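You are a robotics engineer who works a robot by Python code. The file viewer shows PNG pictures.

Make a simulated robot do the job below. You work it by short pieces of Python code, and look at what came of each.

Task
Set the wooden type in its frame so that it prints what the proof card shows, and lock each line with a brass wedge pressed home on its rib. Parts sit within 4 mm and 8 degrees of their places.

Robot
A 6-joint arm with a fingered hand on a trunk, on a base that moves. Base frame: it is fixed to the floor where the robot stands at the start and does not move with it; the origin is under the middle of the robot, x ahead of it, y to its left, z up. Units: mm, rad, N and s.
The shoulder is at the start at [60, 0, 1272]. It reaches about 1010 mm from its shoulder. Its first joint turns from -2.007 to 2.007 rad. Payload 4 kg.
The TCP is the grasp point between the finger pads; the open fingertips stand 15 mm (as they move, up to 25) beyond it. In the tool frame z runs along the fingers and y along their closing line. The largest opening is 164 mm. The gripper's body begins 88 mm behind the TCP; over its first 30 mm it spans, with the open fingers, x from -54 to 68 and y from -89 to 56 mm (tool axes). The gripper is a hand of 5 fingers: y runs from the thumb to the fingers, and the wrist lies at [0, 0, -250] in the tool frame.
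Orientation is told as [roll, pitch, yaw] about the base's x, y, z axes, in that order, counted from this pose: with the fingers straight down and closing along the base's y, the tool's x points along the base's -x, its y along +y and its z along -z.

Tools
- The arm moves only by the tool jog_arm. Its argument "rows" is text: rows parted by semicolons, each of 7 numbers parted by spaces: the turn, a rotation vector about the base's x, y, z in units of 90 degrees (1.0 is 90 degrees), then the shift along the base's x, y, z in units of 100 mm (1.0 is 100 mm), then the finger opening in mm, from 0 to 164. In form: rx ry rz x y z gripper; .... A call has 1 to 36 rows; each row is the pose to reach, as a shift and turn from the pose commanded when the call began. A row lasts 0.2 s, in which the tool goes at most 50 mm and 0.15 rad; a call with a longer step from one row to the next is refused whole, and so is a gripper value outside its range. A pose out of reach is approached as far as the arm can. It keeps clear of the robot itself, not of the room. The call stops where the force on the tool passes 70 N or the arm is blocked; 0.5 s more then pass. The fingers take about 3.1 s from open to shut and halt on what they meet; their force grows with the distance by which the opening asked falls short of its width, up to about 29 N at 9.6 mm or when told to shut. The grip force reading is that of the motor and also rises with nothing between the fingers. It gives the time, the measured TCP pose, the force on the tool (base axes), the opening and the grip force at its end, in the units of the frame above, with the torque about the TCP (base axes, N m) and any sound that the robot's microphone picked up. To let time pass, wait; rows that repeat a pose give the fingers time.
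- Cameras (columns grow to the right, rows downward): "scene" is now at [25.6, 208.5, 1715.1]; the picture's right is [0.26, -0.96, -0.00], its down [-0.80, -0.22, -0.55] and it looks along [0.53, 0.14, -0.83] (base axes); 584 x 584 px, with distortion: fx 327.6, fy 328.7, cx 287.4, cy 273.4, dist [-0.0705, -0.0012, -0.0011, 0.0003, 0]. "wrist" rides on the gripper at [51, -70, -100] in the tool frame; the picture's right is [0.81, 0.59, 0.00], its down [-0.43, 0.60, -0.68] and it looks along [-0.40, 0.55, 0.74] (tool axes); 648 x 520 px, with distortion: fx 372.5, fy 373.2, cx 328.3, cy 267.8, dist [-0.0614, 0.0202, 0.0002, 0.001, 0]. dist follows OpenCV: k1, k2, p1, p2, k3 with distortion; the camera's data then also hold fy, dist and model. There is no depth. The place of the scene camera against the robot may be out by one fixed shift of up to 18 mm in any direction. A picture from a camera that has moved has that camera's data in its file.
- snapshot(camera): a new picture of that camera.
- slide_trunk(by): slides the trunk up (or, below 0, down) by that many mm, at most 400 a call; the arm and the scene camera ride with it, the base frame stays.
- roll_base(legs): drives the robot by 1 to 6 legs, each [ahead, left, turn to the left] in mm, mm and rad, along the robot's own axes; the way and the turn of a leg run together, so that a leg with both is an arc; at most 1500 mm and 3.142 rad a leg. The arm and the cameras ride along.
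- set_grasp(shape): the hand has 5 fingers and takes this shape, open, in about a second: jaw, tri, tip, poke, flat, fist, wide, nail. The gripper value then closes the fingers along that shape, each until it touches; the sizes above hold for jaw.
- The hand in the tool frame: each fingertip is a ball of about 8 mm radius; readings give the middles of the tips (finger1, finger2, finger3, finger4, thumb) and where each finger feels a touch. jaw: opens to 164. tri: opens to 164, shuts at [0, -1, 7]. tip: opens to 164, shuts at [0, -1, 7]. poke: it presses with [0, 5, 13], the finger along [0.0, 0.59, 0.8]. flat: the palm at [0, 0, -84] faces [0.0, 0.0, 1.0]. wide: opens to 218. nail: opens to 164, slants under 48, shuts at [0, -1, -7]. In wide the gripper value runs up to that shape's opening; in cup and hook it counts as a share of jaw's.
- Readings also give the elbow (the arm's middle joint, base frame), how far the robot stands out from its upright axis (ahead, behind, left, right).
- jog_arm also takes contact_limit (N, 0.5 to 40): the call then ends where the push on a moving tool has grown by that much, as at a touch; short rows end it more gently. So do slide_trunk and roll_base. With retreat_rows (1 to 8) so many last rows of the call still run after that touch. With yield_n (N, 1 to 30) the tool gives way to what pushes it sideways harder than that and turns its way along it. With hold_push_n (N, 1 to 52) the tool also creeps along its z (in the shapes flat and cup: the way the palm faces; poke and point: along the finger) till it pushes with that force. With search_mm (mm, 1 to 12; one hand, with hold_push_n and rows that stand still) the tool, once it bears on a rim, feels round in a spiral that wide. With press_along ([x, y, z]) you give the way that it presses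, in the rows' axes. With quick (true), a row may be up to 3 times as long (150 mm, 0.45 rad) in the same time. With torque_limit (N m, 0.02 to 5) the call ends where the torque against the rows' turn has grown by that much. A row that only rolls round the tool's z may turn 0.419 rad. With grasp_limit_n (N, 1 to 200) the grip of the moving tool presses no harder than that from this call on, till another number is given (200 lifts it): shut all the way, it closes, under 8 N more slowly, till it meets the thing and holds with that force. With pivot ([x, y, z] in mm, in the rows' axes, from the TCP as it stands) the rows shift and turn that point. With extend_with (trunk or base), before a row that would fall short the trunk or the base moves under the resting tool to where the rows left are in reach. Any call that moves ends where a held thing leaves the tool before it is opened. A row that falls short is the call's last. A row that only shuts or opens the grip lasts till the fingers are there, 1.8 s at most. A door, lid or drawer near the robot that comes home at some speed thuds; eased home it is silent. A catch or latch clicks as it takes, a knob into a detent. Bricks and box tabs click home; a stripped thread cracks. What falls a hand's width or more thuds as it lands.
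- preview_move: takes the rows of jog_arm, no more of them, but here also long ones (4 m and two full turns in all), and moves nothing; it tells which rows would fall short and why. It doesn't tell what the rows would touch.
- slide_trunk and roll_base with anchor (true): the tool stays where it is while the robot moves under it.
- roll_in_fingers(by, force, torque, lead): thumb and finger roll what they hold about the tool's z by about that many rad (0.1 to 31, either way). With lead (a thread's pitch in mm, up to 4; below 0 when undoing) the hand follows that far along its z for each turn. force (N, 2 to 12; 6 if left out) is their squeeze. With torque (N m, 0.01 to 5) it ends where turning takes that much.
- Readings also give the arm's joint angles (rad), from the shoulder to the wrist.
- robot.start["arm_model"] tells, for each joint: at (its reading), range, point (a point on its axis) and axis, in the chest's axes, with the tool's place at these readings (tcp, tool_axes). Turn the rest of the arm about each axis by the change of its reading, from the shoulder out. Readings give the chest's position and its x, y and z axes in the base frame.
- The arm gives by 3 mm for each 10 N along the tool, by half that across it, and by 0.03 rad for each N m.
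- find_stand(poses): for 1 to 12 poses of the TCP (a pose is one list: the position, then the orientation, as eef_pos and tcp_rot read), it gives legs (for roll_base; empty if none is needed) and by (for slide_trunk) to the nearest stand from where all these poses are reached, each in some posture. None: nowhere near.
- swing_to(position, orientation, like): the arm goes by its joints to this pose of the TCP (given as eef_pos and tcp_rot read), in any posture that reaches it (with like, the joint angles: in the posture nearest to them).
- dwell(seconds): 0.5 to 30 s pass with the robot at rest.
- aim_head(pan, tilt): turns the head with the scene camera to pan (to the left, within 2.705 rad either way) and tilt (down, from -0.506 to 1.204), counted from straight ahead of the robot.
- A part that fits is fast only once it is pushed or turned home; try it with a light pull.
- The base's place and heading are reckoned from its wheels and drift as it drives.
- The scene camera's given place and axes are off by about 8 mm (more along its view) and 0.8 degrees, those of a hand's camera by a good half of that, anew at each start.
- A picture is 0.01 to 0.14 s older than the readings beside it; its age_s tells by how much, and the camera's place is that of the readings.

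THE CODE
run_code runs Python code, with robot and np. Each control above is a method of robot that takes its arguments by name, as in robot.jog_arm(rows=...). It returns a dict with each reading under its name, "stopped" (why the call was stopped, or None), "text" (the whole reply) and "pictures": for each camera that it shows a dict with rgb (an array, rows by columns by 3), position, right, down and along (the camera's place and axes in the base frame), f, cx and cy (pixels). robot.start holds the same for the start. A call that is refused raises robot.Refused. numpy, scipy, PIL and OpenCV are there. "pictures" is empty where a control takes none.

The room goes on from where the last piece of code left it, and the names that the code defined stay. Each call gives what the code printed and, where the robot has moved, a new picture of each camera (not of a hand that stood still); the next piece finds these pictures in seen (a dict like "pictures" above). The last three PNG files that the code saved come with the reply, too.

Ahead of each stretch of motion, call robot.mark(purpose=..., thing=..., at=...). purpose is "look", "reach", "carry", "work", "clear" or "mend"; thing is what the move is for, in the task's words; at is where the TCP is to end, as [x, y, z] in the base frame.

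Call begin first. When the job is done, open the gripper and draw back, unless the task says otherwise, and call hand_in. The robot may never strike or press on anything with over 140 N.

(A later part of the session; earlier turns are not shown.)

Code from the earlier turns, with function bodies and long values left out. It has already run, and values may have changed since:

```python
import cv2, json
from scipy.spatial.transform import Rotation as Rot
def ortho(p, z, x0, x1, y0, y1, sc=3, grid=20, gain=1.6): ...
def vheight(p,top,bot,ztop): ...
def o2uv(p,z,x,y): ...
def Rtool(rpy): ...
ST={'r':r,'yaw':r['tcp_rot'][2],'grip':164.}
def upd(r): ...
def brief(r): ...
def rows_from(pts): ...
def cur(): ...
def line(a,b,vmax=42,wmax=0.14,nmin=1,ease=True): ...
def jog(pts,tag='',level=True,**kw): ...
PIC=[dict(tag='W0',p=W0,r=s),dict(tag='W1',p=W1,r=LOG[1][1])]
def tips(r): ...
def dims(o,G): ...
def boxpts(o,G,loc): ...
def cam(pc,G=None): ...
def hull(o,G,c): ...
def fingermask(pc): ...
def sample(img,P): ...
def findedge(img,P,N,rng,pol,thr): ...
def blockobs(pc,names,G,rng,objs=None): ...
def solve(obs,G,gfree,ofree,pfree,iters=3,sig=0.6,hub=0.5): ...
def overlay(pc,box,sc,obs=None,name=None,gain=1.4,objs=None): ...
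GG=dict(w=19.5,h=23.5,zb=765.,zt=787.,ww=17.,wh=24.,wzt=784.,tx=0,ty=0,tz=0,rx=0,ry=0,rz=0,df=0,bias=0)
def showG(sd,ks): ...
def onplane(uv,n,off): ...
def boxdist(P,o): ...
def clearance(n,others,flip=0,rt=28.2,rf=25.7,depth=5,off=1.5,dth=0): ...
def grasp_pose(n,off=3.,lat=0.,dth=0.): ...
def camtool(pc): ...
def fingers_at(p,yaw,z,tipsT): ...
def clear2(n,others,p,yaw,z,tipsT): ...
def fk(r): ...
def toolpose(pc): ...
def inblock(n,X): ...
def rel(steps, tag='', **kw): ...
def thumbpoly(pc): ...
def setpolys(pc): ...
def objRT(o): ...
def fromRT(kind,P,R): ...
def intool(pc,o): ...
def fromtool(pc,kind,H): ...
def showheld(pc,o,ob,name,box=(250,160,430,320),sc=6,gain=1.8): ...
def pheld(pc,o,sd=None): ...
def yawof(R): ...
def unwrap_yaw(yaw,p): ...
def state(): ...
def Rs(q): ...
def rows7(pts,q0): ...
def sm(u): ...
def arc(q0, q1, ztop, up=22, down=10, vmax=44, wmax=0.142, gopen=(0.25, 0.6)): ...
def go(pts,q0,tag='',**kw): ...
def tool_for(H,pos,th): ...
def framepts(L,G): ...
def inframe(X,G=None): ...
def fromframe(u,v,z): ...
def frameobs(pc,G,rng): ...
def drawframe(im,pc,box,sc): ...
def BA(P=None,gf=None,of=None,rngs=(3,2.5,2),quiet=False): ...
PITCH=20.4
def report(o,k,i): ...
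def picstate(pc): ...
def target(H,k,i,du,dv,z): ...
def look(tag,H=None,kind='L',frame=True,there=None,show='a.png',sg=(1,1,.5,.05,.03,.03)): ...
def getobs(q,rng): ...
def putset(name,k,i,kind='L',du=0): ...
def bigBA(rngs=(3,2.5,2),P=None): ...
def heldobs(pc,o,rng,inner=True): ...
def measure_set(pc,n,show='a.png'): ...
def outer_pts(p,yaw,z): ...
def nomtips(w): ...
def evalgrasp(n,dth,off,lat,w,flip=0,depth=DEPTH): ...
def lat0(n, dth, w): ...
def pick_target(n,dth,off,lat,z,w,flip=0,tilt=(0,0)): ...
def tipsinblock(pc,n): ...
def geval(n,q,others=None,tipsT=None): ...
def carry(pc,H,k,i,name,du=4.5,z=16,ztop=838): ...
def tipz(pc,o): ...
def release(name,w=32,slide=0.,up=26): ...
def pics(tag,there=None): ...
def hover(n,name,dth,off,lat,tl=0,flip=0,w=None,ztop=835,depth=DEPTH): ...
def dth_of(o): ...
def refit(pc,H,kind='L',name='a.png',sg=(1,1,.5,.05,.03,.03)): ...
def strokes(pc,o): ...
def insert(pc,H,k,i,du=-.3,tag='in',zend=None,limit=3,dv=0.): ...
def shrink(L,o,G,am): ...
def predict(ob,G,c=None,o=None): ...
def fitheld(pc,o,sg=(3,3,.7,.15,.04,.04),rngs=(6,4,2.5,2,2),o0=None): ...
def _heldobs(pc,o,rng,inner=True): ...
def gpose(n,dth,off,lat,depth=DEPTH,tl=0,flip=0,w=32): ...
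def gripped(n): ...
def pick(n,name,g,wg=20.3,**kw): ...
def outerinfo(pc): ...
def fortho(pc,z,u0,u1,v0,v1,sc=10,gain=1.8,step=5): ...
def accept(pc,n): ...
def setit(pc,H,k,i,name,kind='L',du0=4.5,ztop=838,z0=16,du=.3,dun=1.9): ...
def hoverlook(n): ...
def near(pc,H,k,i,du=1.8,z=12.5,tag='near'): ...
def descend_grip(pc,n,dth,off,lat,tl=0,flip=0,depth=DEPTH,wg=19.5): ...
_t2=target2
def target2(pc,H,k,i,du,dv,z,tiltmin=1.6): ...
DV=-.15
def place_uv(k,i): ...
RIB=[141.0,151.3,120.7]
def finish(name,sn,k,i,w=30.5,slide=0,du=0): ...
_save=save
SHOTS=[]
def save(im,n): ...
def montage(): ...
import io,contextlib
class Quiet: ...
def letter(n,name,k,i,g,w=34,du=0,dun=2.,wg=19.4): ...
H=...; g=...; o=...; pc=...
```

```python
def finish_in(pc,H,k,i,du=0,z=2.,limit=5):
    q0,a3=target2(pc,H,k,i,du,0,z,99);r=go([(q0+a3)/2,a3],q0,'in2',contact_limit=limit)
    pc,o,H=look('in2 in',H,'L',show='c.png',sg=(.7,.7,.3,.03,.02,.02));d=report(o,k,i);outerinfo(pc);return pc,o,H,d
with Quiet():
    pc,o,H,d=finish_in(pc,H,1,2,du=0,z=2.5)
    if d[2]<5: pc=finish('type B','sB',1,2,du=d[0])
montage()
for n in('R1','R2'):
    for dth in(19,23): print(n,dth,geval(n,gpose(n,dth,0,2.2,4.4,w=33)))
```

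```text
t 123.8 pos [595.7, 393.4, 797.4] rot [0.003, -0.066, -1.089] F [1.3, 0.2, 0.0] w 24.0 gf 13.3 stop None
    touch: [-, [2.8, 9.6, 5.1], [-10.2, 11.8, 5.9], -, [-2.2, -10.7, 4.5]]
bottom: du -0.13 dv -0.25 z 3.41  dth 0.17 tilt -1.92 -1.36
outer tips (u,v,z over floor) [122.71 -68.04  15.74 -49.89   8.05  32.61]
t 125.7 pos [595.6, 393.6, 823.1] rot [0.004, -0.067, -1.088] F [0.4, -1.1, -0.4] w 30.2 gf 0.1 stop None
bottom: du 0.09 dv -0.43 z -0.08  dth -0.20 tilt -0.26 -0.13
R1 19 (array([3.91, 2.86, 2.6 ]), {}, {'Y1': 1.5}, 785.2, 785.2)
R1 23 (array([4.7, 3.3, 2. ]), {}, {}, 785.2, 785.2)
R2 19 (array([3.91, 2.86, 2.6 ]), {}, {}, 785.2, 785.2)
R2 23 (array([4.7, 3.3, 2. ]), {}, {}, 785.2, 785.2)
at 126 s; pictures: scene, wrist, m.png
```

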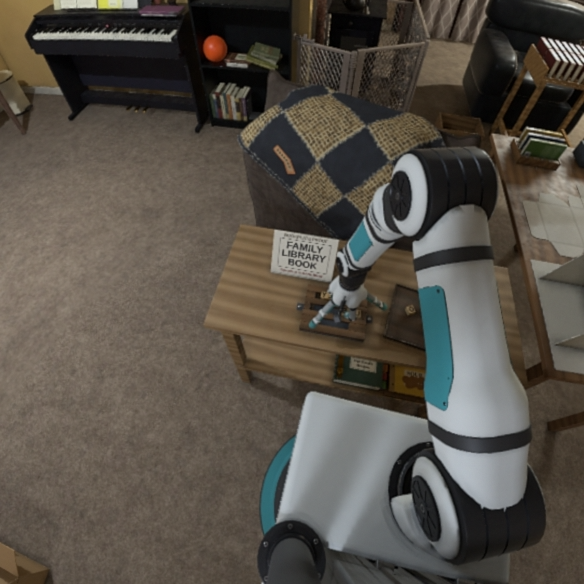

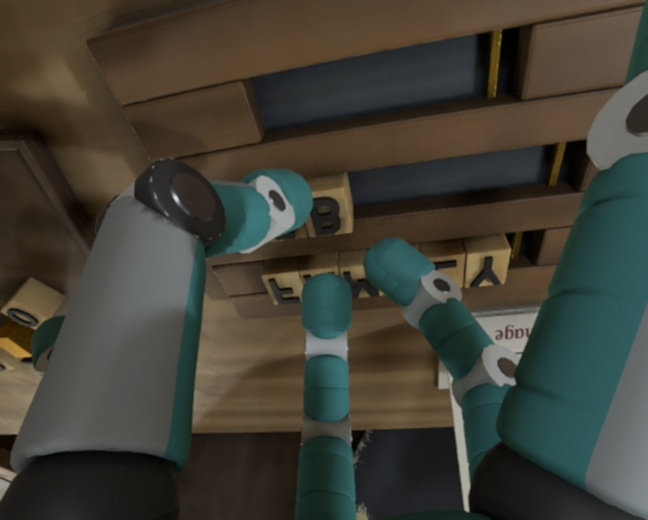

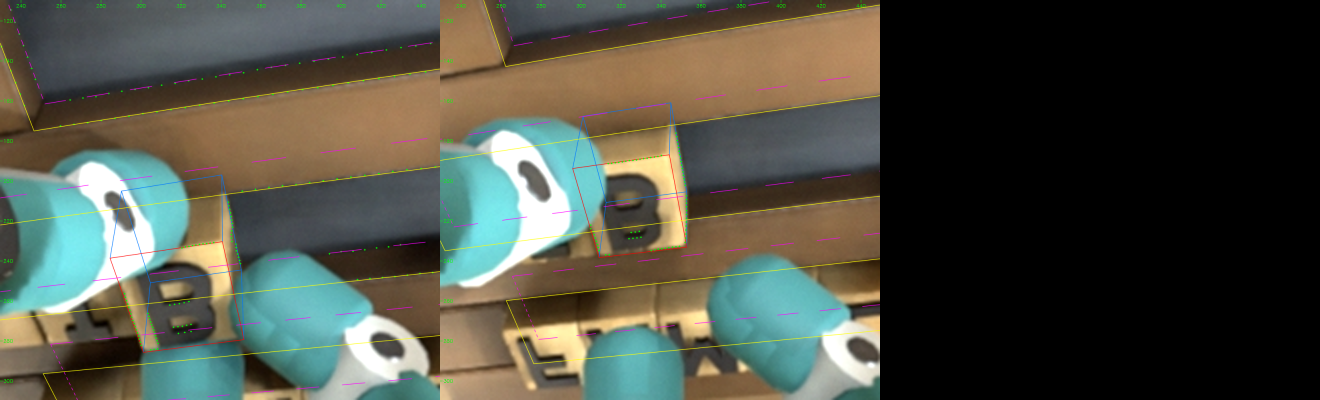

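```python
def target2(pc,H,k,i,du,dv,z,tiltmin=1.6):
    q0=picstate(pc);o=fromtool(pc,'L',H);u,v=place_uv(k,i);pos=fromframe(u+du,v+dv,z)
    tl=np.degrees([o['rx'],o['ry'],0])
    if tiltmin>50: tl*=0
    else: tl=np.where(np.abs(tl)>[3,2.2,0],tl-np.sign(tl)*[1.2,.8,0],0)
    Rt=Rot.from_euler('z',(GG['fth']-o['th']+np.pi/2)%np.pi-np.pi/2).as_matrix()@Rot.from_rotvec(-np.radians(tl)).as_matrix()@toolpose(pc)[1];P=pos-Rt@H[0];e=yawof(Rt)
    return q0,np.r_[P,e[0],e[1],unwrap_yaw(e[2],P),ST['grip']]
def carry(pc,H,k,i,name,du=4.5,z=16,ztop=838):
    turn=np.degrees(np.arctan2(H[1][0,0],H[1][1,0]));extra=-2. if -60<turn<0 else 2. if abs(turn)>120 and turn<0 else 0   # it creeps on a little in the fingers
    H=(H[0],Rot.from_euler('z',np.radians(-extra)).as_matrix()@H[1])
    q0=picstate(pc);q1=target(H,k,i,du,0,z);qa=target(H,k,i,du+.5,0,32)
    qf=target(H,k,i,0,0,2);robot.mark(purpose='carry',thing=name,at=[round(x) for x in qf[:3]])
    first=q0.copy();first[2]+=8;sec=q0.copy();sec[2]+=26
    mid=(qa+q1)/2;mid[2]-=1.5
    pts=[first,sec]+arc(sec,qa,max(ztop,qa[2]+8))+[mid,q1]
    return go(pts,q0,name+' over')
Ht=intool(PIC[-2],PIC[-2]['held']);print(np.degrees(np.arctan2(Ht[1][0,0],Ht[1][1,0])));R2_=Rot.from_euler('z',np.radians(2)).as_matrix()@Ht[1];print(np.degrees(np.arctan2(R2_[0,0],R2_[1,0])))
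with Quiet():
    g=dict(dth=22,off=-.4,lat=2.2,tl=1.,depth=4.4);print('with real',geval('R1',gpose('R1',w=33.5,**g)))
    pc,o,H,ok=letter('R1','type R, fourth in the second line',1,3,g,w=33.5,wg=19.8);print(ok)
montage()
```

```text
-24.570830687490158
-26.570830687490158
with real (array([4.7 , 3.04, 2.79]), {}, {}, 786.7, 783.4)
t 129.1 pos [616.2, 84.4, 811.4] rot [0.007, 0.014, 0.332] F [0.6, 0.2, -0.1] w 33.2 gf 0.0 stop None
residuals {'O1': 0.1, 'A1': 0.19, 'K': 0.59, 'R1': 0.38, 'W1': 0.09, 'W2': 0.26, 'W3': 0.21, 'R2': 0.66}
own fit shift 0.20 -0.05 0.4 104
with real tips (array([4.04, 3.28, 3.36]), {}, {}, 786.7, 783.4)
t 130.8 pos [617.5, 80.5, 790.8] rot [0.007, 0.014, 0.332] F [-0.3, -0.6, 0.4] w 33.2 gf 0.1 stop None
t 131.9 pos [618.2, 80.0, 790.1] rot [0.007, 0.014, 0.332] F [-0.1, -0.1, -0.5] w 24.5 gf 16.3 stop None
    touch: [-, [4.9, 7.3, 4.2], [-9.5, 12.3, 5.8], -, [-1.8, -10.3, 3.4]]
tips (v,u,z) [  1.36  14.54  19.66  17.57  -1.39  15.73 -17.38  -3.64  18.2 ] moved 1.2 1.0 -1.2
t 135.6 pos [593.4, 418.0, 809.2] rot [-0.006, -0.008, -1.081] F [-0.4, -0.1, 0.2] w 24.3 gf 13.2 stop None
    touch: [-, [2.8, 11.5, 5.5], [-9.0, 10.7, 6.0], -, [-2.0, -12.5, 5.5]]
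bottom: du 5.31 dv -2.40 z 16.18  dth 3.52 tilt 1.07 -0.25
t 136.7 pos [595.5, 416.1, 804.3] rot [-0.001, -0.01, -1.143] F [0.3, -0.6, 0.5] w 24.6 gf 14.2 stop None
    touch: [-, [3.2, 11.5, 4.8], [-8.4, 10.5, 5.5], -, [-2.4, -13.0, 4.8]]
bottom: du 2.15 dv -0.43 z 11.49  dth 1.07 tilt 0.84 -1.53
t 137.9 pos [597.1, 415.9, 800.3] rot [-0.003, -0.012, -1.161] F [0.2, 0.6, -0.4] w 24.1 gf 12.4 stop stopped in row 3: the force on the tool changed by as much as was asked; the commanded pose now lies on the row's line, as far a
    touch: [-, [3.3, 10.2, 5.6], [-8.4, 9.7, 4.7], -, [-2.0, -12.4, 5.6]]
    stopped in row 3: the force on the tool changed by as much as was asked; the commanded pose now lies on the row's line, as far along as the tool got
bottom: du 1.72 dv 0.52 z 6.66  dth -0.36 tilt 0.45 -1.96
outer tips (u,v,z over floor) [150.86 -60.91  22.52 -16.75   2.43  25.49]
False
at 138 s; pictures: scene, wrist, m.png
```

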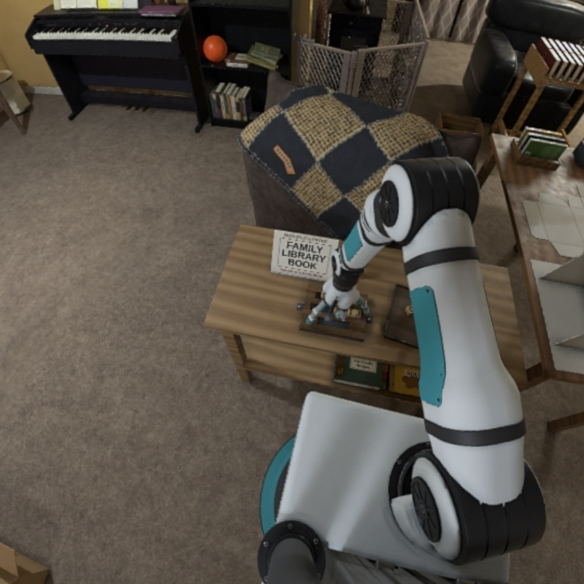

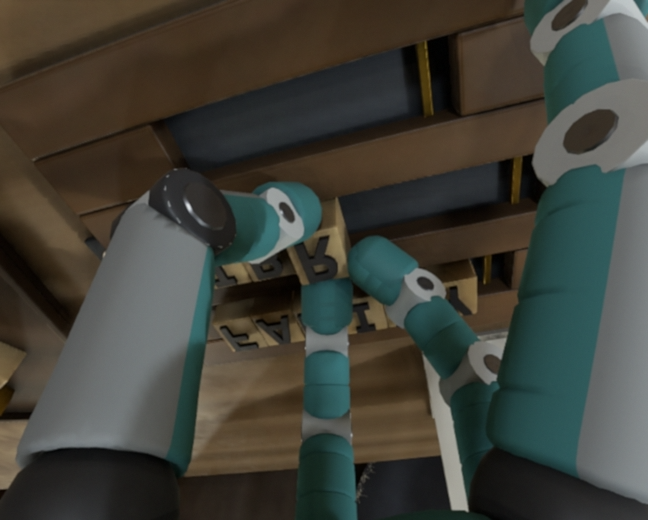

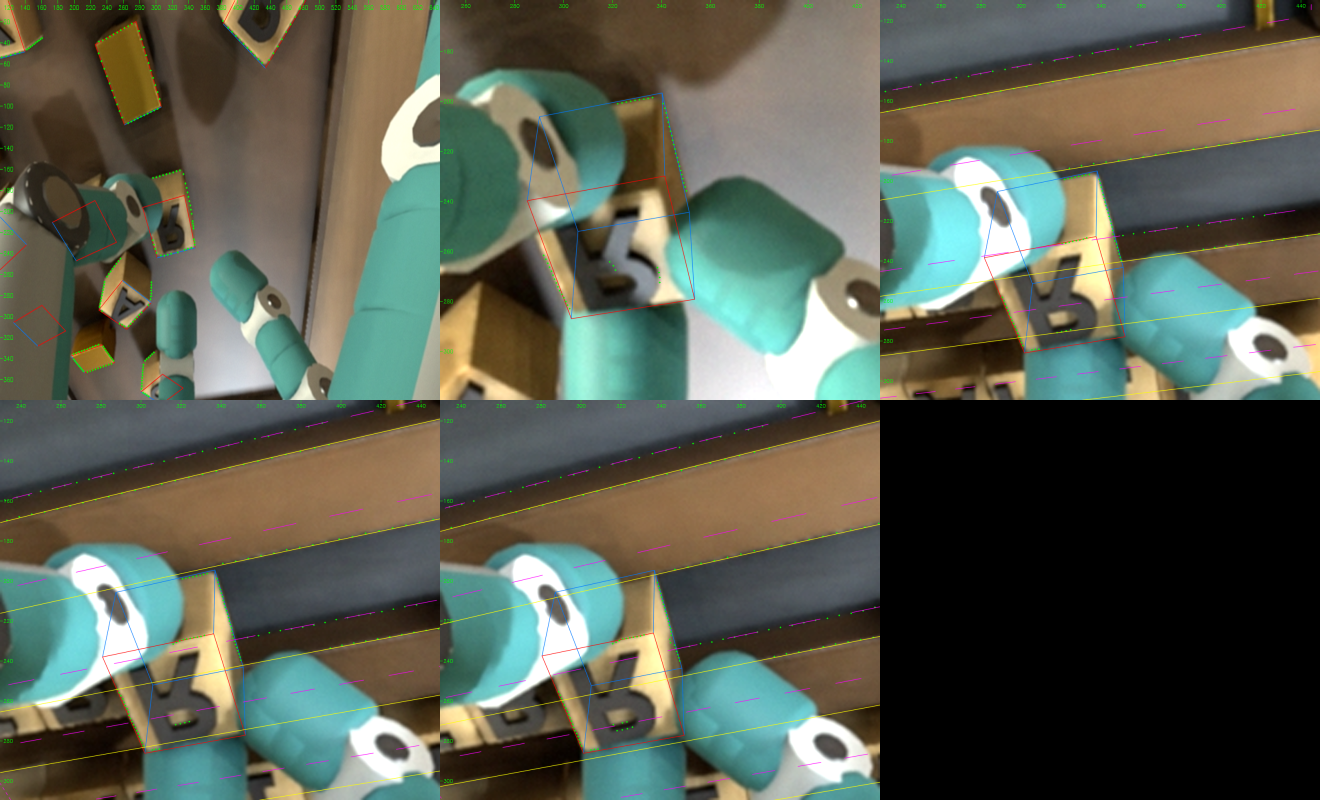

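```python
with Quiet():
    pc,o,H,d=finish_in(pc,H,1,3,du=-.3,z=2.)
    if d[2]<5: pc=finish('type R','sR',1,3,du=d[0])
montage()
for dth in(-18,-21,-24):
    for tl in((0,0),(-3.5,0),(-4,-1.5)): print(dth,tl,geval('A1',gpose('A1',dth,0,2.2,4.4,tl,1,w=30.5)))
for dth in(18,24): print(dth,geval('A1',gpose('A1',dth,0,2.2,4.4,-3.5,0,w=30.5)))
q=gpose('A1',-21,0,2.2,4.4,0,1);print(q,grasp_pose('A1',0,0,np.radians(-21)+np.pi))
```

```text
t 138.8 pos [598.6, 413.0, 795.8] rot [-0.005, -0.012, -1.153] F [-0.6, -0.6, -0.5] w 24.1 gf 9.3 stop None
    touch: [-, [1.2, 12.6, 5.4], [-8.6, 10.1, 6.3], -, [-1.1, -12.8, 6.0]]
bottom: du -0.49 dv 0.61 z 2.69  dth 0.21 tilt 0.23 -2.28
outer tips (u,v,z over floor) [145.9  -59.81  17.96 -18.96   3.72  21.63]
t 140.8 pos [597.9, 412.8, 822.0] rot [-0.003, -0.012, -1.153] F [0.2, -0.1, 0.5] w 30.4 gf 0.1 stop None
bottom: du -0.52 dv -0.49 z -0.04  dth 0.91 tilt -0.21 -0.18
-18 (0, 0) (array([1.55, 2.61, 1.55]), {'W1': -0.1}, {'K': -5.7}, 785.2, 785.2)
-18 (-3.5, 0) (array([1.55, 2.58, 1.55]), {'W1': 0.2}, {'K': -7.5}, 791.7, 780.0)
-18 (-4, -1.5) (array([1.55, 2.55, 1.53]), {'W1': -0.4}, {'K': -7.7}, 792.6, 780.9)
-21 (0, 0) (array([1.88, 3.21, 1.15]), {'W1': -0.5}, {'K': -0.8}, 785.2, 785.2)
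-21 (-3.5, 0) (array([1.88, 3.18, 1.15]), {'W1': -0.2}, {'K': -1.7}, 791.7, 780.2)
-21 (-4, -1.5) (array([1.88, 3.15, 1.13]), {'W1': -0.8}, {'K': -1.9}, 792.5, 781.2)
-24 (0, 0) (array([2.16, 3.83, 0.69]), {'W1': -0.6}, {}, 785.2, 785.2)
-24 (-3.5, 0) (array([2.16, 3.79, 0.69]), {'W1': -0.2}, {}, 791.7, 780.4)
-24 (-4, -1.5) (array([2.16, 3.77, 0.68]), {'W1': -0.8}, {}, 792.3, 781.6)
18 (array([2.58, 1.55, 1.55]), {'O2': -5.3, 'W1': 0.2}, {}, 780.0, 791.7)
24 (array([3.79, 2.16, 0.69]), {'O2': -5.6, 'W1': 1.7}, {}, 780.4, 791.7)
[658.86 111.68 790.75   0.     0.    -1.4   32.  ] (array([657.73, 113.56]), np.float64(-1.39641221201867), np.float64(-0.3984427326926534))
at 141 s; pictures: scene, wrist, m.png
```

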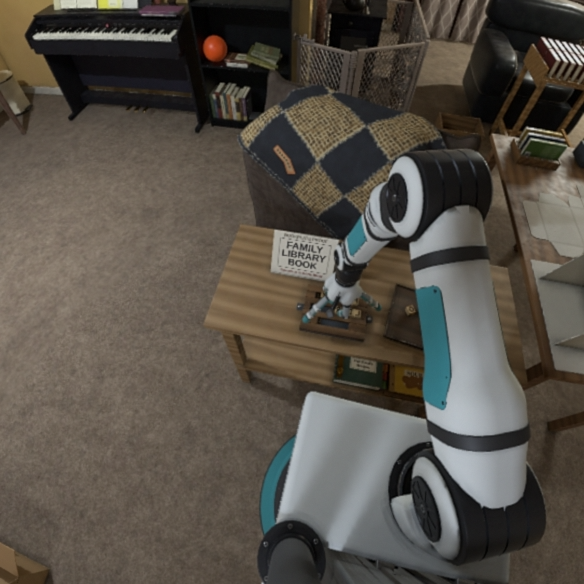

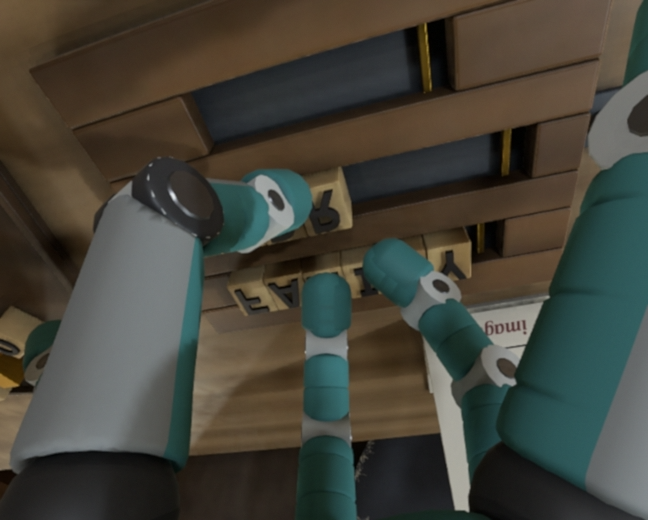

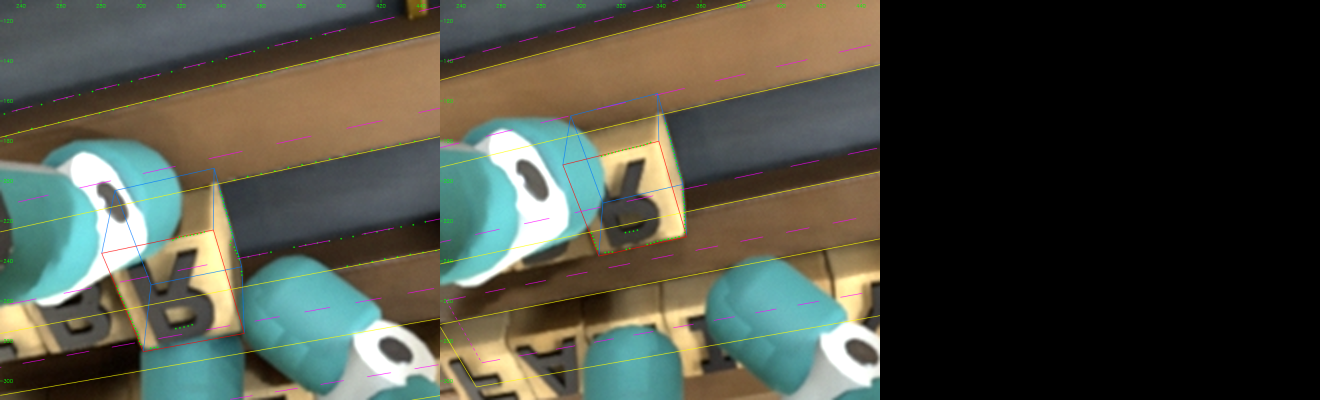

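```python
g=dict(dth=-23,off=.6,lat=2.,tl=(-2.5,-1.5),flip=1,depth=4.6);print(geval('A1',gpose('A1',w=30.5,**g)))
with Quiet():
    pc,o,H=pick('A1','type A',g,wg=20.)
montage()
if o is not None:
    print(H[0],np.degrees(np.arctan2(H[1][0,0],H[1][1,0])),H[1][:,2]*57.3);q1=target(H,1,4,4.5,0,16);print(q1)
```

```text
(array([1.47, 3.4 , 1.44]), {'W1': -0.7}, {}, 789.4, 783.4)
t 143.0 pos [657.8, 113.1, 809.8] rot [-0.042, 0.028, -1.436] F [0.0, -0.7, -0.2] w 30.4 gf 0.0 stop None
residuals {'B1': 0.7, 'Y1': 0.3, 'O1': 0.25, 'A1': 0.18, 'O2': 0.28, 'W1': 0.21, 'W2': 0.73, 'R2': 0.13}
own fit shift -0.02 0.02 0.0 128
with real tips (array([2.34, 2.27, 1.15]), {'W1': -1.5}, {}, 789.4, 783.4)
t 144.4 pos [659.6, 111.0, 789.6] rot [-0.041, 0.029, -1.433] F [-0.3, -1.3, 2.6] w 30.4 gf 0.0 stop None
    touch: [-, [20.8, 27.4, 5.3], -, -, -]
t 145.6 pos [659.7, 111.8, 789.8] rot [-0.041, 0.027, -1.435] F [1.2, 1.2, -0.2] w 24.2 gf 9.8 stop None
    touch: [-, [8.1, 11.0, 6.0], [-4.6, 10.2, 5.9], -, [2.1, -12.7, 4.5]]
tips (v,u,z) [-17.74  -2.15  16.71  -6.69  14.68  17.34  17.29  -4.93  18.31] moved 1.3 0.3 0.2
[ 1.91  0.98 22.82] -156.61161568973344 [  2.    -2.06 -57.23]
[598.61 438.36 809.82  -0.04   0.03   1.21  20.  ]
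at 146 s; pictures: scene, wrist, m.png
```

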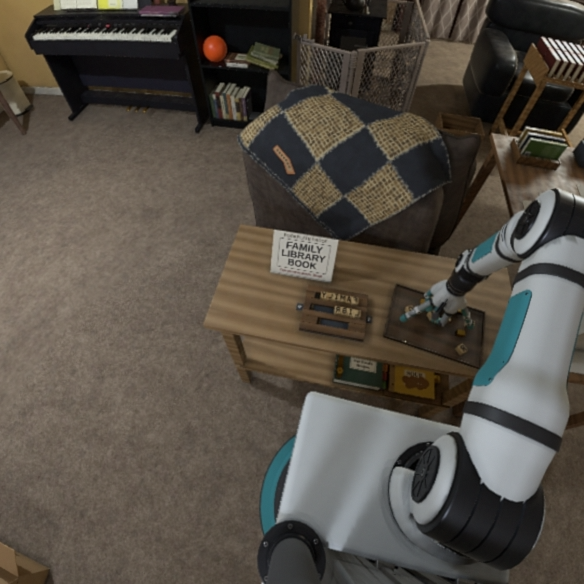

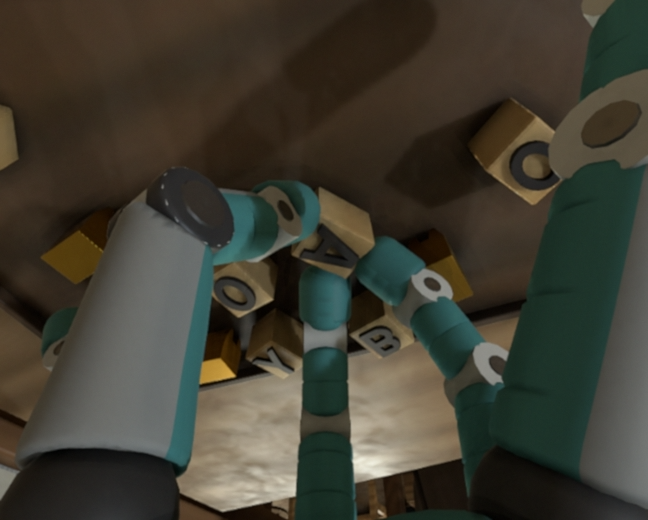

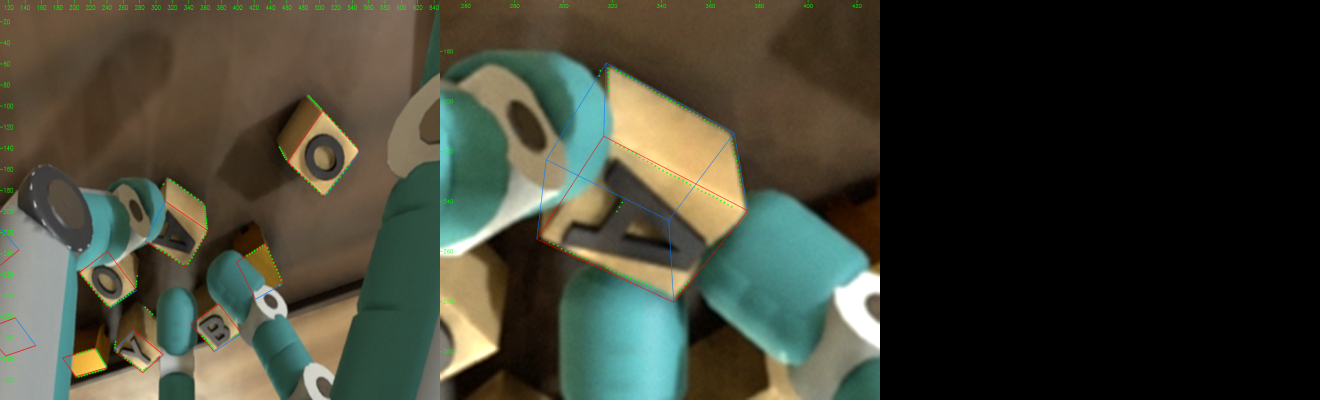

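```python
ST['collect']=False
r=carry(pc,H,1,4,'type A, fifth in the second line',du=5,z=17)
pc,o,H=look('A1 over',H,'L',show='a.png',sg=(1.3,1.3,.4,.07,.04,.04));d=report(o,1,4);outerinfo(pc)
print([(b['obj'],b.get('ty'),len(b['L'])) for b in pc['obs']])
```

```text
t 150.9 pos [598.3, 439.4, 811.1] rot [-0.033, 0.033, 1.176] F [0.4, -0.2, -0.3] w 23.2 gf 10.6 stop None
    touch: [-, [8.2, 11.2, 5.8], [-3.7, 10.1, 4.4], -, [1.5, -13.5, 4.9]]
    joints allow a turn about the tool's z of: [5.061, -0.698]
   aim [598.63 438.81 810.82] [ -37.16   33.65 1178.99] tips [[89.4, -29.1, 4.9], [11.5, 15.8, 5.9], [-8.5, 12.5, 5.0], [-0.3, -18.1, 6.0]]
e [ 0.59 -0.5  -0.65] [ 0.13 -1.93 -0.59] tool [600.32 438.67 810.98] [ -33.54   33.7  1177.73] sd [0.13 0.14 0.23]
held: [598.94 436.48  20.02] th 0.9 tilt 1.5 -1.7 | in tool [ 1.78  1.21 23.08] turn -156.7 up [  4.01  -0.93 -57.15] [0.23 0.16 0.32 0.6  0.41 0.9 ]
bottom: du 5.02 dv 1.45 z 16.89  dth -2.01 tilt 1.54 -1.71
outer tips (u,v,z over floor) [  5.58  -9.29  39.02 168.91  69.85  32.84]
[('frame', 'f', 7), ('frame', 't', 8), ('frame', 'f', 27), ('frame', 't', 24), ('frame', 'f', 24), ('frame', 'f', 3)]
at 151 s; pictures: scene, wrist, a.png
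```

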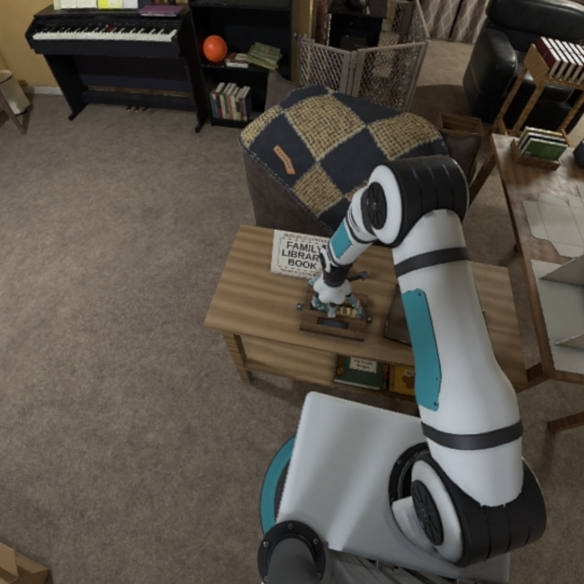

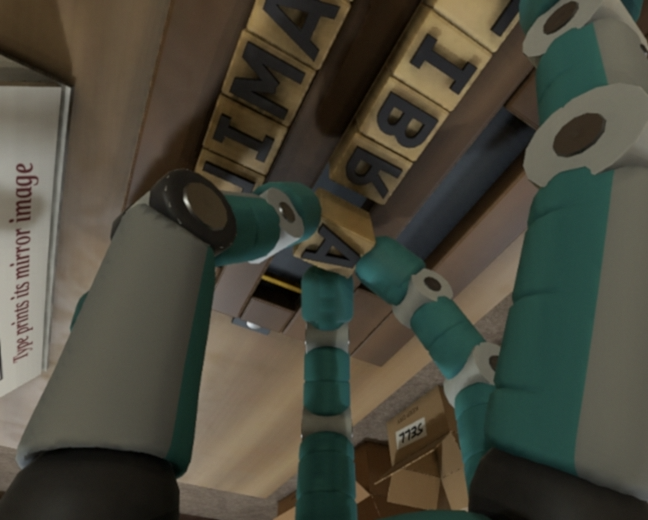

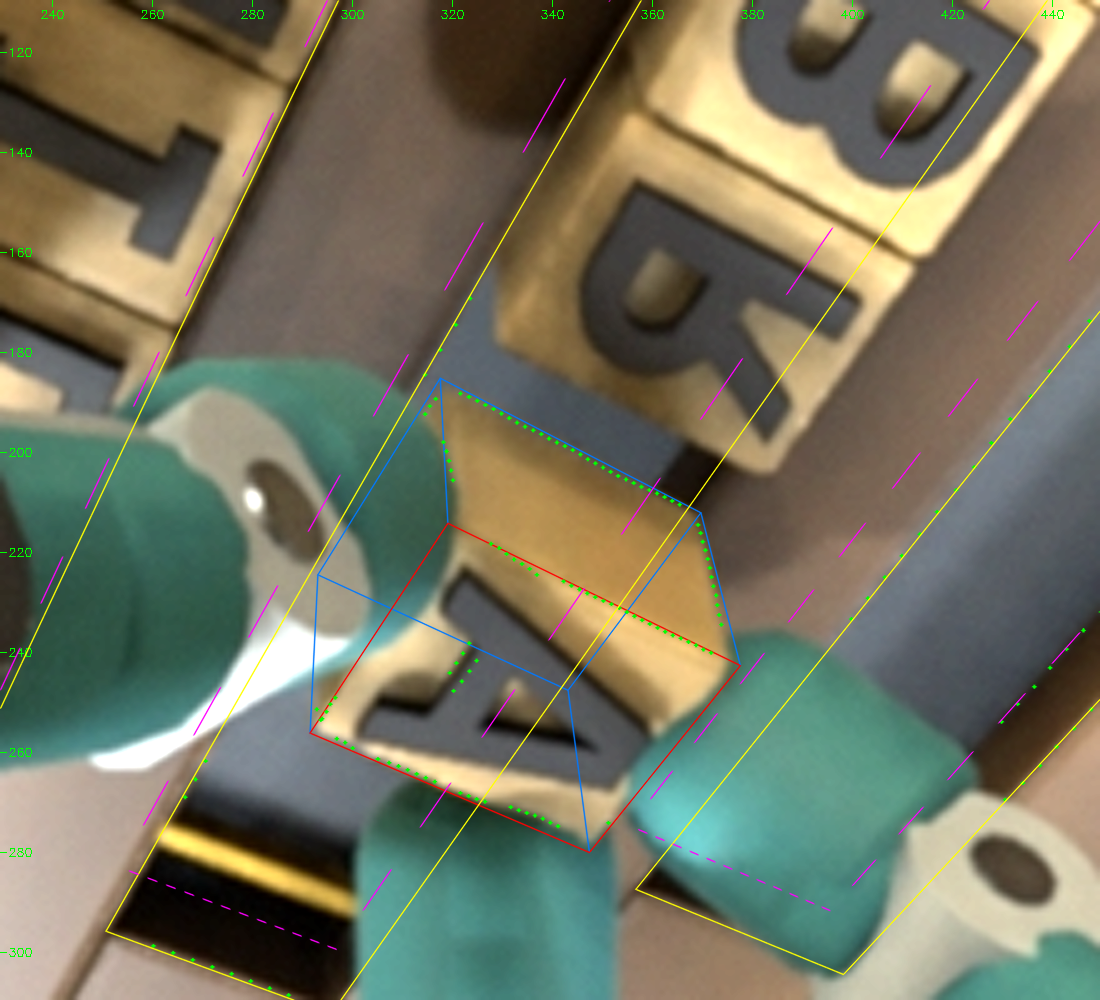

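```python
H=(H[0],H[1]@np.diag([-1.,-1,1]));print(np.degrees(np.arctan2(H[1][0,0],H[1][1,0])))
Hs=(H[0],Rot.from_rotvec([0,np.radians(1.8),0]).as_matrix()@H[1]);print(H[1][:,2]*57.3,Hs[1][:,2]*57.3)
assert abs(Hs[1][0,2])<abs(H[1][0,2])
q0=picstate(pc);qa=target(Hs,1,4,22,0,30);q1=target(Hs,1,4,22,0,15.5);print(q0,qa)
robot.mark(purpose='mend',thing='type A, held upside down',at=[round(q1[0]),round(q1[1]),797])
first=q0.copy();first[2]+=14;first[1]+=.5
pts=[first]+arc(first,qa,836)+[(qa+q1)/2,q1];print(len(pts),robot.preview_move(rows=rows7(pts,q0))['text'][:200])
r=go(pts,q0,'A1 turned')
pc,o,H=look('A1 over2',H,'L',show='a.png',sg=(1.3,1.3,.4,.07,.04,.04));d=report(o,1,4);outerinfo(pc)
```

```text
23.34648057949823
[  4.01  -0.93 -57.15] [  2.21  -0.93 -57.25]
[600.32 438.67 810.98  -0.03   0.03   1.18  20.  ] [594.91 451.15 824.07  -0.02   0.04  -1.93  20.  ]
26 every row is in reach
fingertips at the last pose, as now bent (base frame): [[597.0, 544.0, 808.0], [612.0, 455.0, 803.0], [603.0, 437.0, 803.0], [533.0, 374.0, 802.0], [577.0, 457.0, 803.0]]
t 156.6 pos [593.3, 449.9, 808.8] rot [-0.014, 0.036, -1.924] F [0.0, 0.0, -0.9] w 23.5 gf 11.7 stop None
    touch: [-, [8.9, 10.6, 6.5], [-2.3, 9.2, 4.8], -, [2.2, -12.9, 5.3]]
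    joints allow a turn about the tool's z of: [2.269, -3.665]
   aim [594.91 451.15 809.57] [  -16.27    38.6  -1927.29] tips [[89.4, -29.1, 4.9], [10.8, 14.3, 6.5], [-8.5, 12.5, 5.0], [0.2, -18.0, 4.9]]
e [ 0.27  1.01 -0.01] [ 1.44  0.17 -1.12] tool [593.49 450.29 809.49] [  -13.27    38.33 -1925.6 ] sd [0.11 0.11 0.23]
held: [595.25 453.45  18.43] th 1.7 tilt 1.8 0.0 | in tool [ 2.68  0.86 23.25] turn 22.0 up [  0.55  -0.12 -57.3 ] [0.21 0.15 0.29 0.62 0.53 1.04]
bottom: du 22.16 dv -1.36 z 15.30  dth -1.23 tilt 1.76 0.03
outer tips (u,v,z over floor) [204.64   5.15  37.35  38.43 -67.66  30.31]
at 157 s; pictures: scene, wrist, a.png
```

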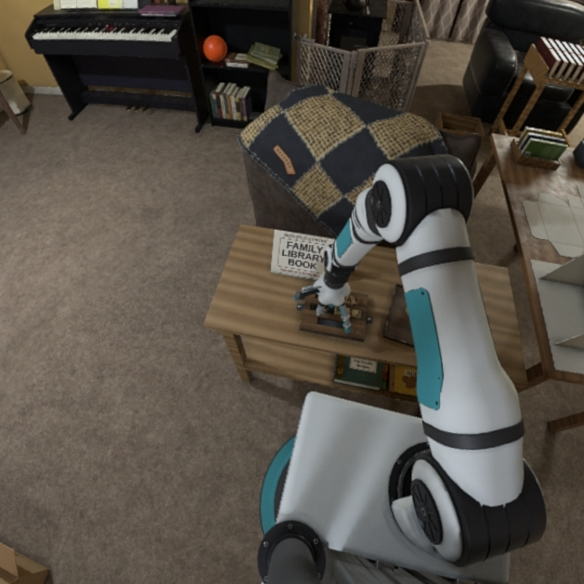

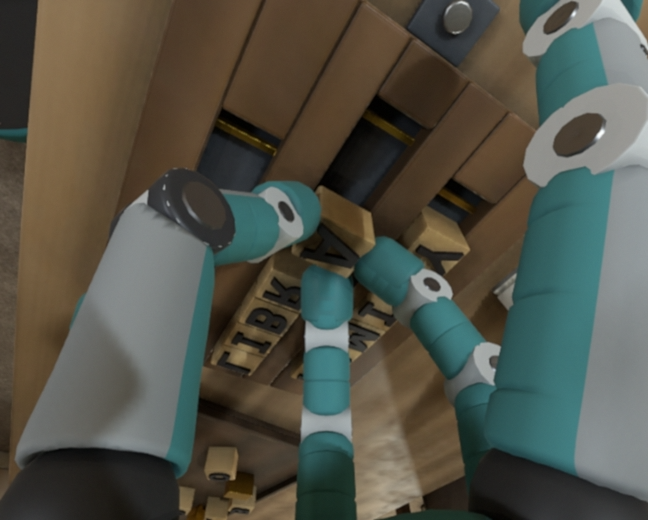

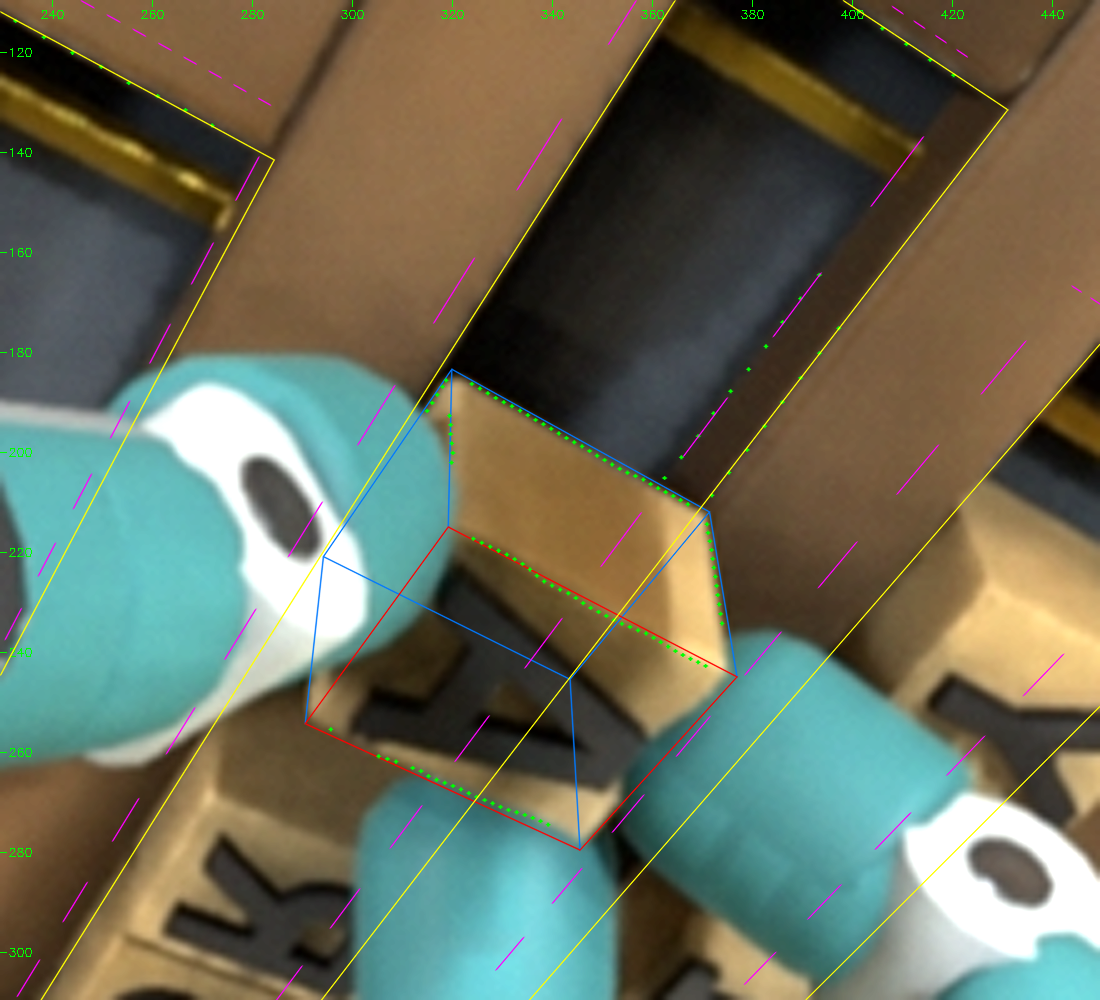

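```python
ST['collect']=True
def insert(pc,H,k,i,du=-.3,tag='in',zend=None,limit=4.5,dv=0.):
    o=fromtool(pc,'L',H);d=inframe(objRT(o)[0])-[*place_uv(k,i),0]
    if zend is None: zend=max(1.,18.6-tipz(pc,o).min())
    u1=max(min(d[0],du+2.),du+1.2) if du<10 else du
    q0,a1=target2(pc,H,k,i,u1,dv,max(d[2]-1,min(d[2],11.5)),99);_,a2=target2(pc,H,k,i,u1,dv,7.5,99);_,a3=target2(pc,H,k,i,du,dv,zend,99)
    return go([a1,a2,a3],q0,tag,contact_limit=limit)
with Quiet():
    r=near(pc,H,1,4,du=22)
    pc,o,H=look('A1 near',H,'L',show='b.png',sg=(1,1,.3,.05,.03,.03));d=report(o,1,4)
    if not r['stopped'] and abs(d[1])<1 and abs(dth_of(o))<3.5:
        r=insert(pc,H,1,4,du=22,zend=2.5)
        pc,o,H=look('A1 in',H,'L',show='c.png',sg=(.7,.7,.3,.03,.02,.02));d=report(o,1,4);outerinfo(pc)
        if d[2]<5: pc=finish('type A','sA2',1,4,du=d[0])
montage()
save(ortho(cam([q for q in PIC if q['tag']=='R1 hover'][0]),790,540,740,-40,240,3),'d.png')
print(geval('R2',gpose('R2',21,-.3,2.2,4.8,(-5.5,4),w=34)))
```

```text
t 157.3 pos [596.8, 450.1, 806.1] rot [-0.017, 0.041, -1.901] F [-0.6, 0.3, -1.7] w 23.5 gf 11.3 stop None
    touch: [-, [8.7, 9.3, 6.5], [-2.8, 9.5, 4.9], -, [1.8, -13.4, 5.2]]
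bottom: du 21.99 dv 0.21 z 11.72  dth 0.22 tilt 2.40 0.52
t 158.4 pos [594.6, 449.6, 796.1] rot [-0.017, 0.041, -1.902] F [-0.2, 0.7, 0.3] w 24.2 gf 12.9 stop None
    touch: [-, [8.9, 9.7, 6.0], [-3.1, 9.7, 5.3], -, [2.3, -13.3, 4.8]]
bottom: du 21.76 dv 0.19 z 1.75  dth 0.77 tilt 2.28 0.77
outer tips (u,v,z over floor) [204.17   4.23  24.69  36.23 -64.41  16.55]
t 160.3 pos [595.5, 449.9, 821.6] rot [-0.017, 0.041, -1.902] F [0.3, -0.3, 0.4] w 30.4 gf 0.1 stop None
bottom: du 24.43 dv -0.54 z -0.07  dth 0.33 tilt -0.15 0.20
(array([4.57, 3.24, 3.  ]), {}, {}, 781.6, 794.6)
at 160 s; pictures: scene, wrist, m.png, d.png
```

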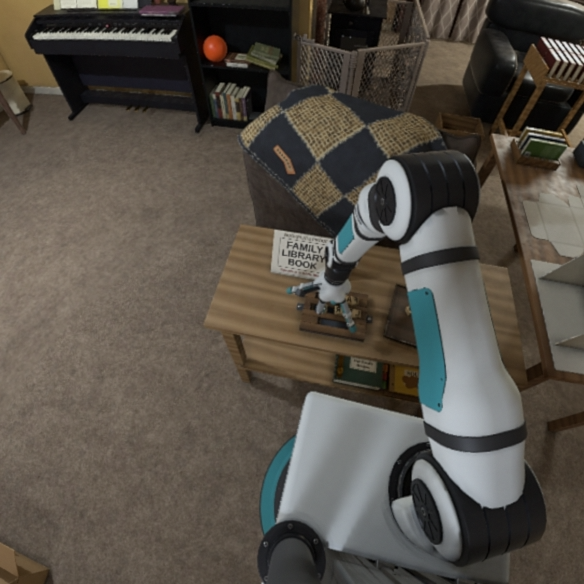

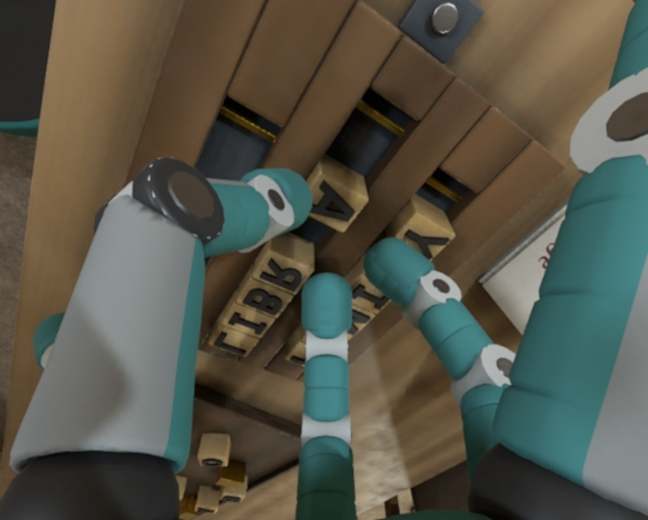

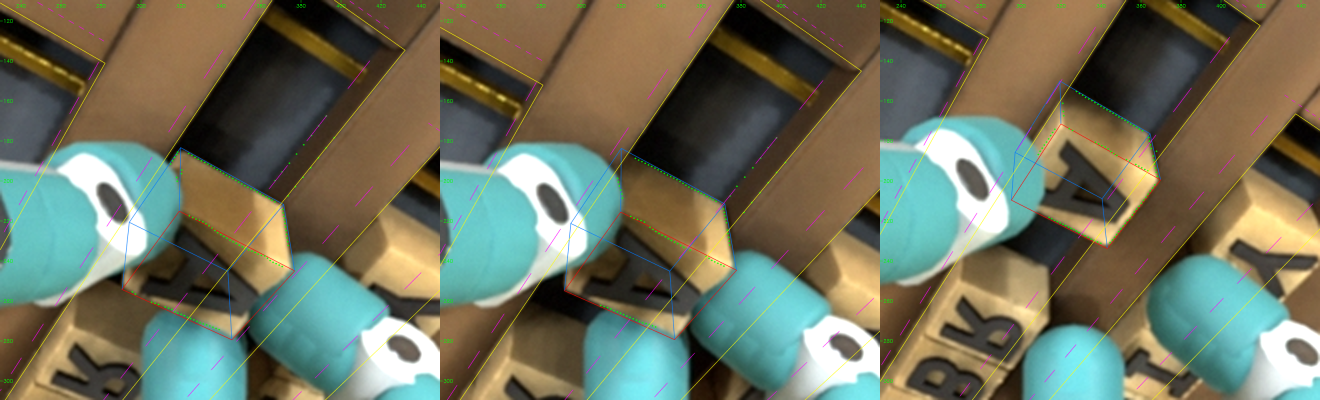

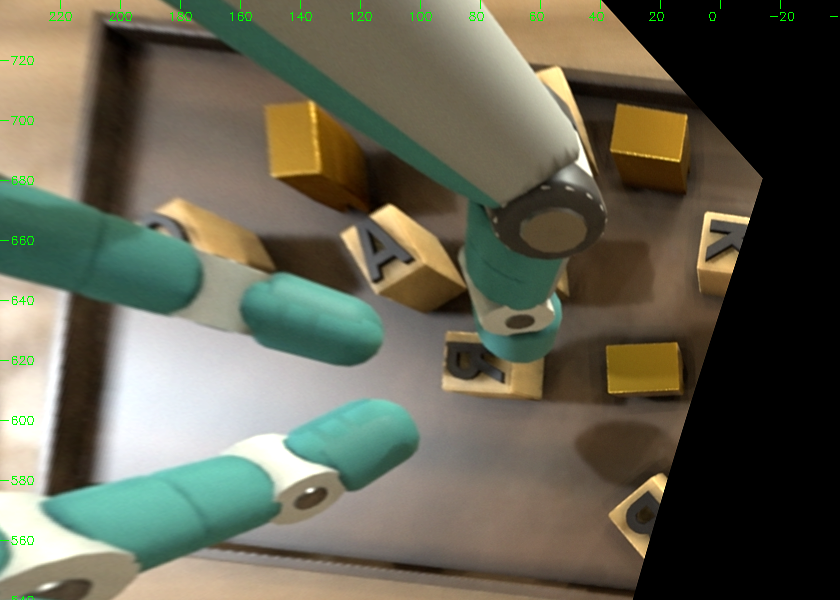

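```python
with Quiet():
    g=dict(dth=21,off=-.3,lat=2.2,tl=(-5.5,3.5),depth=5.2)
    pc,o,H=pick('R2','type R',g,wg=19.8,w=34)
    if o is not None and tipz(pc,o).max()<20.5 and ST['r']['gripper_force']>4:
        r=carry(pc,H,1,5,'type R, sixth in the second line',du=29.5,z=16)
        pc,o,H=look('R2 over',H,'L',show='a.png',sg=(1.3,1.3,.4,.07,.04,.04));d=report(o,1,5)
        if abs(d[1])<5 and abs(dth_of(o))<10:
            r=near(pc,H,1,5,du=26.6)
            pc,o,H=look('R2 near',H,'L',show='b.png',sg=(1,1,.3,.05,.03,.03));d=report(o,1,5);outerinfo(pc)
montage()
```

```text
t 163.1 pos [560.4, 24.9, 811.3] rot [-0.089, -0.072, -0.507] F [-0.4, 0.0, 0.2] w 34.9 gf 0.1 stop None
residuals {'B1': 0.36, 'Y1': 0.27, 'O2': 0.39, 'K': 0.42, 'W1': 0.41, 'W2': 0.33, 'W3': 0.14, 'R2': 0.13}
own fit shift 0.06 0.03 0.2 136
with real tips (array([4.96, 4.21, 3.73]), {}, {}, 780.6, 794.2)
t 164.5 pos [563.7, 22.7, 790.3] rot [-0.091, -0.073, -0.5] F [-0.1, -0.2, 0.0] w 34.9 gf 0.1 stop None
t 165.8 pos [563.9, 22.7, 790.2] rot [-0.091, -0.073, -0.5] F [0.0, 0.9, 0.8] w 24.1 gf 10.9 stop None
    touch: [-, [5.0, 10.5, 5.8], [-10.1, 11.3, 5.8], -, [-2.3, -11.8, 4.7]]
tips (v,u,z) [  5.55  16.53  14.83  17.81  -3.39  14.91 -18.22  -5.16  19.16] moved 1.8 0.3 -2.0
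t 169.7 pos [594.2, 482.5, 809.6] rot [-0.086, -0.058, -1.081] F [-0.2, -1.1, 0.0] w 23.7 gf 12.2 stop None
    touch: [-, [4.0, 10.6, 6.2], [-10.0, 12.0, 6.4], -, [-2.3, -12.3, 5.3]]
bottom: du 28.41 dv 0.73 z 17.30  dth -0.91 tilt -2.25 1.43
t 170.5 pos [593.6, 482.4, 805.1] rot [-0.087, -0.059, -1.066] F [0.0, -1.1, 0.7] w 23.8 gf 12.7 stop None
    touch: [-, [3.8, 10.9, 6.6], [-8.9, 11.8, 5.5], -, [-1.8, -11.7, 4.5]]
bottom: du 27.51 dv 0.01 z 12.39  dth -0.07 tilt -2.72 1.59
outer tips (u,v,z over floor) [209.89 -67.62  26.57  50.93  10.89  37.01]
at 171 s; pictures: scene, wrist, m.png
```

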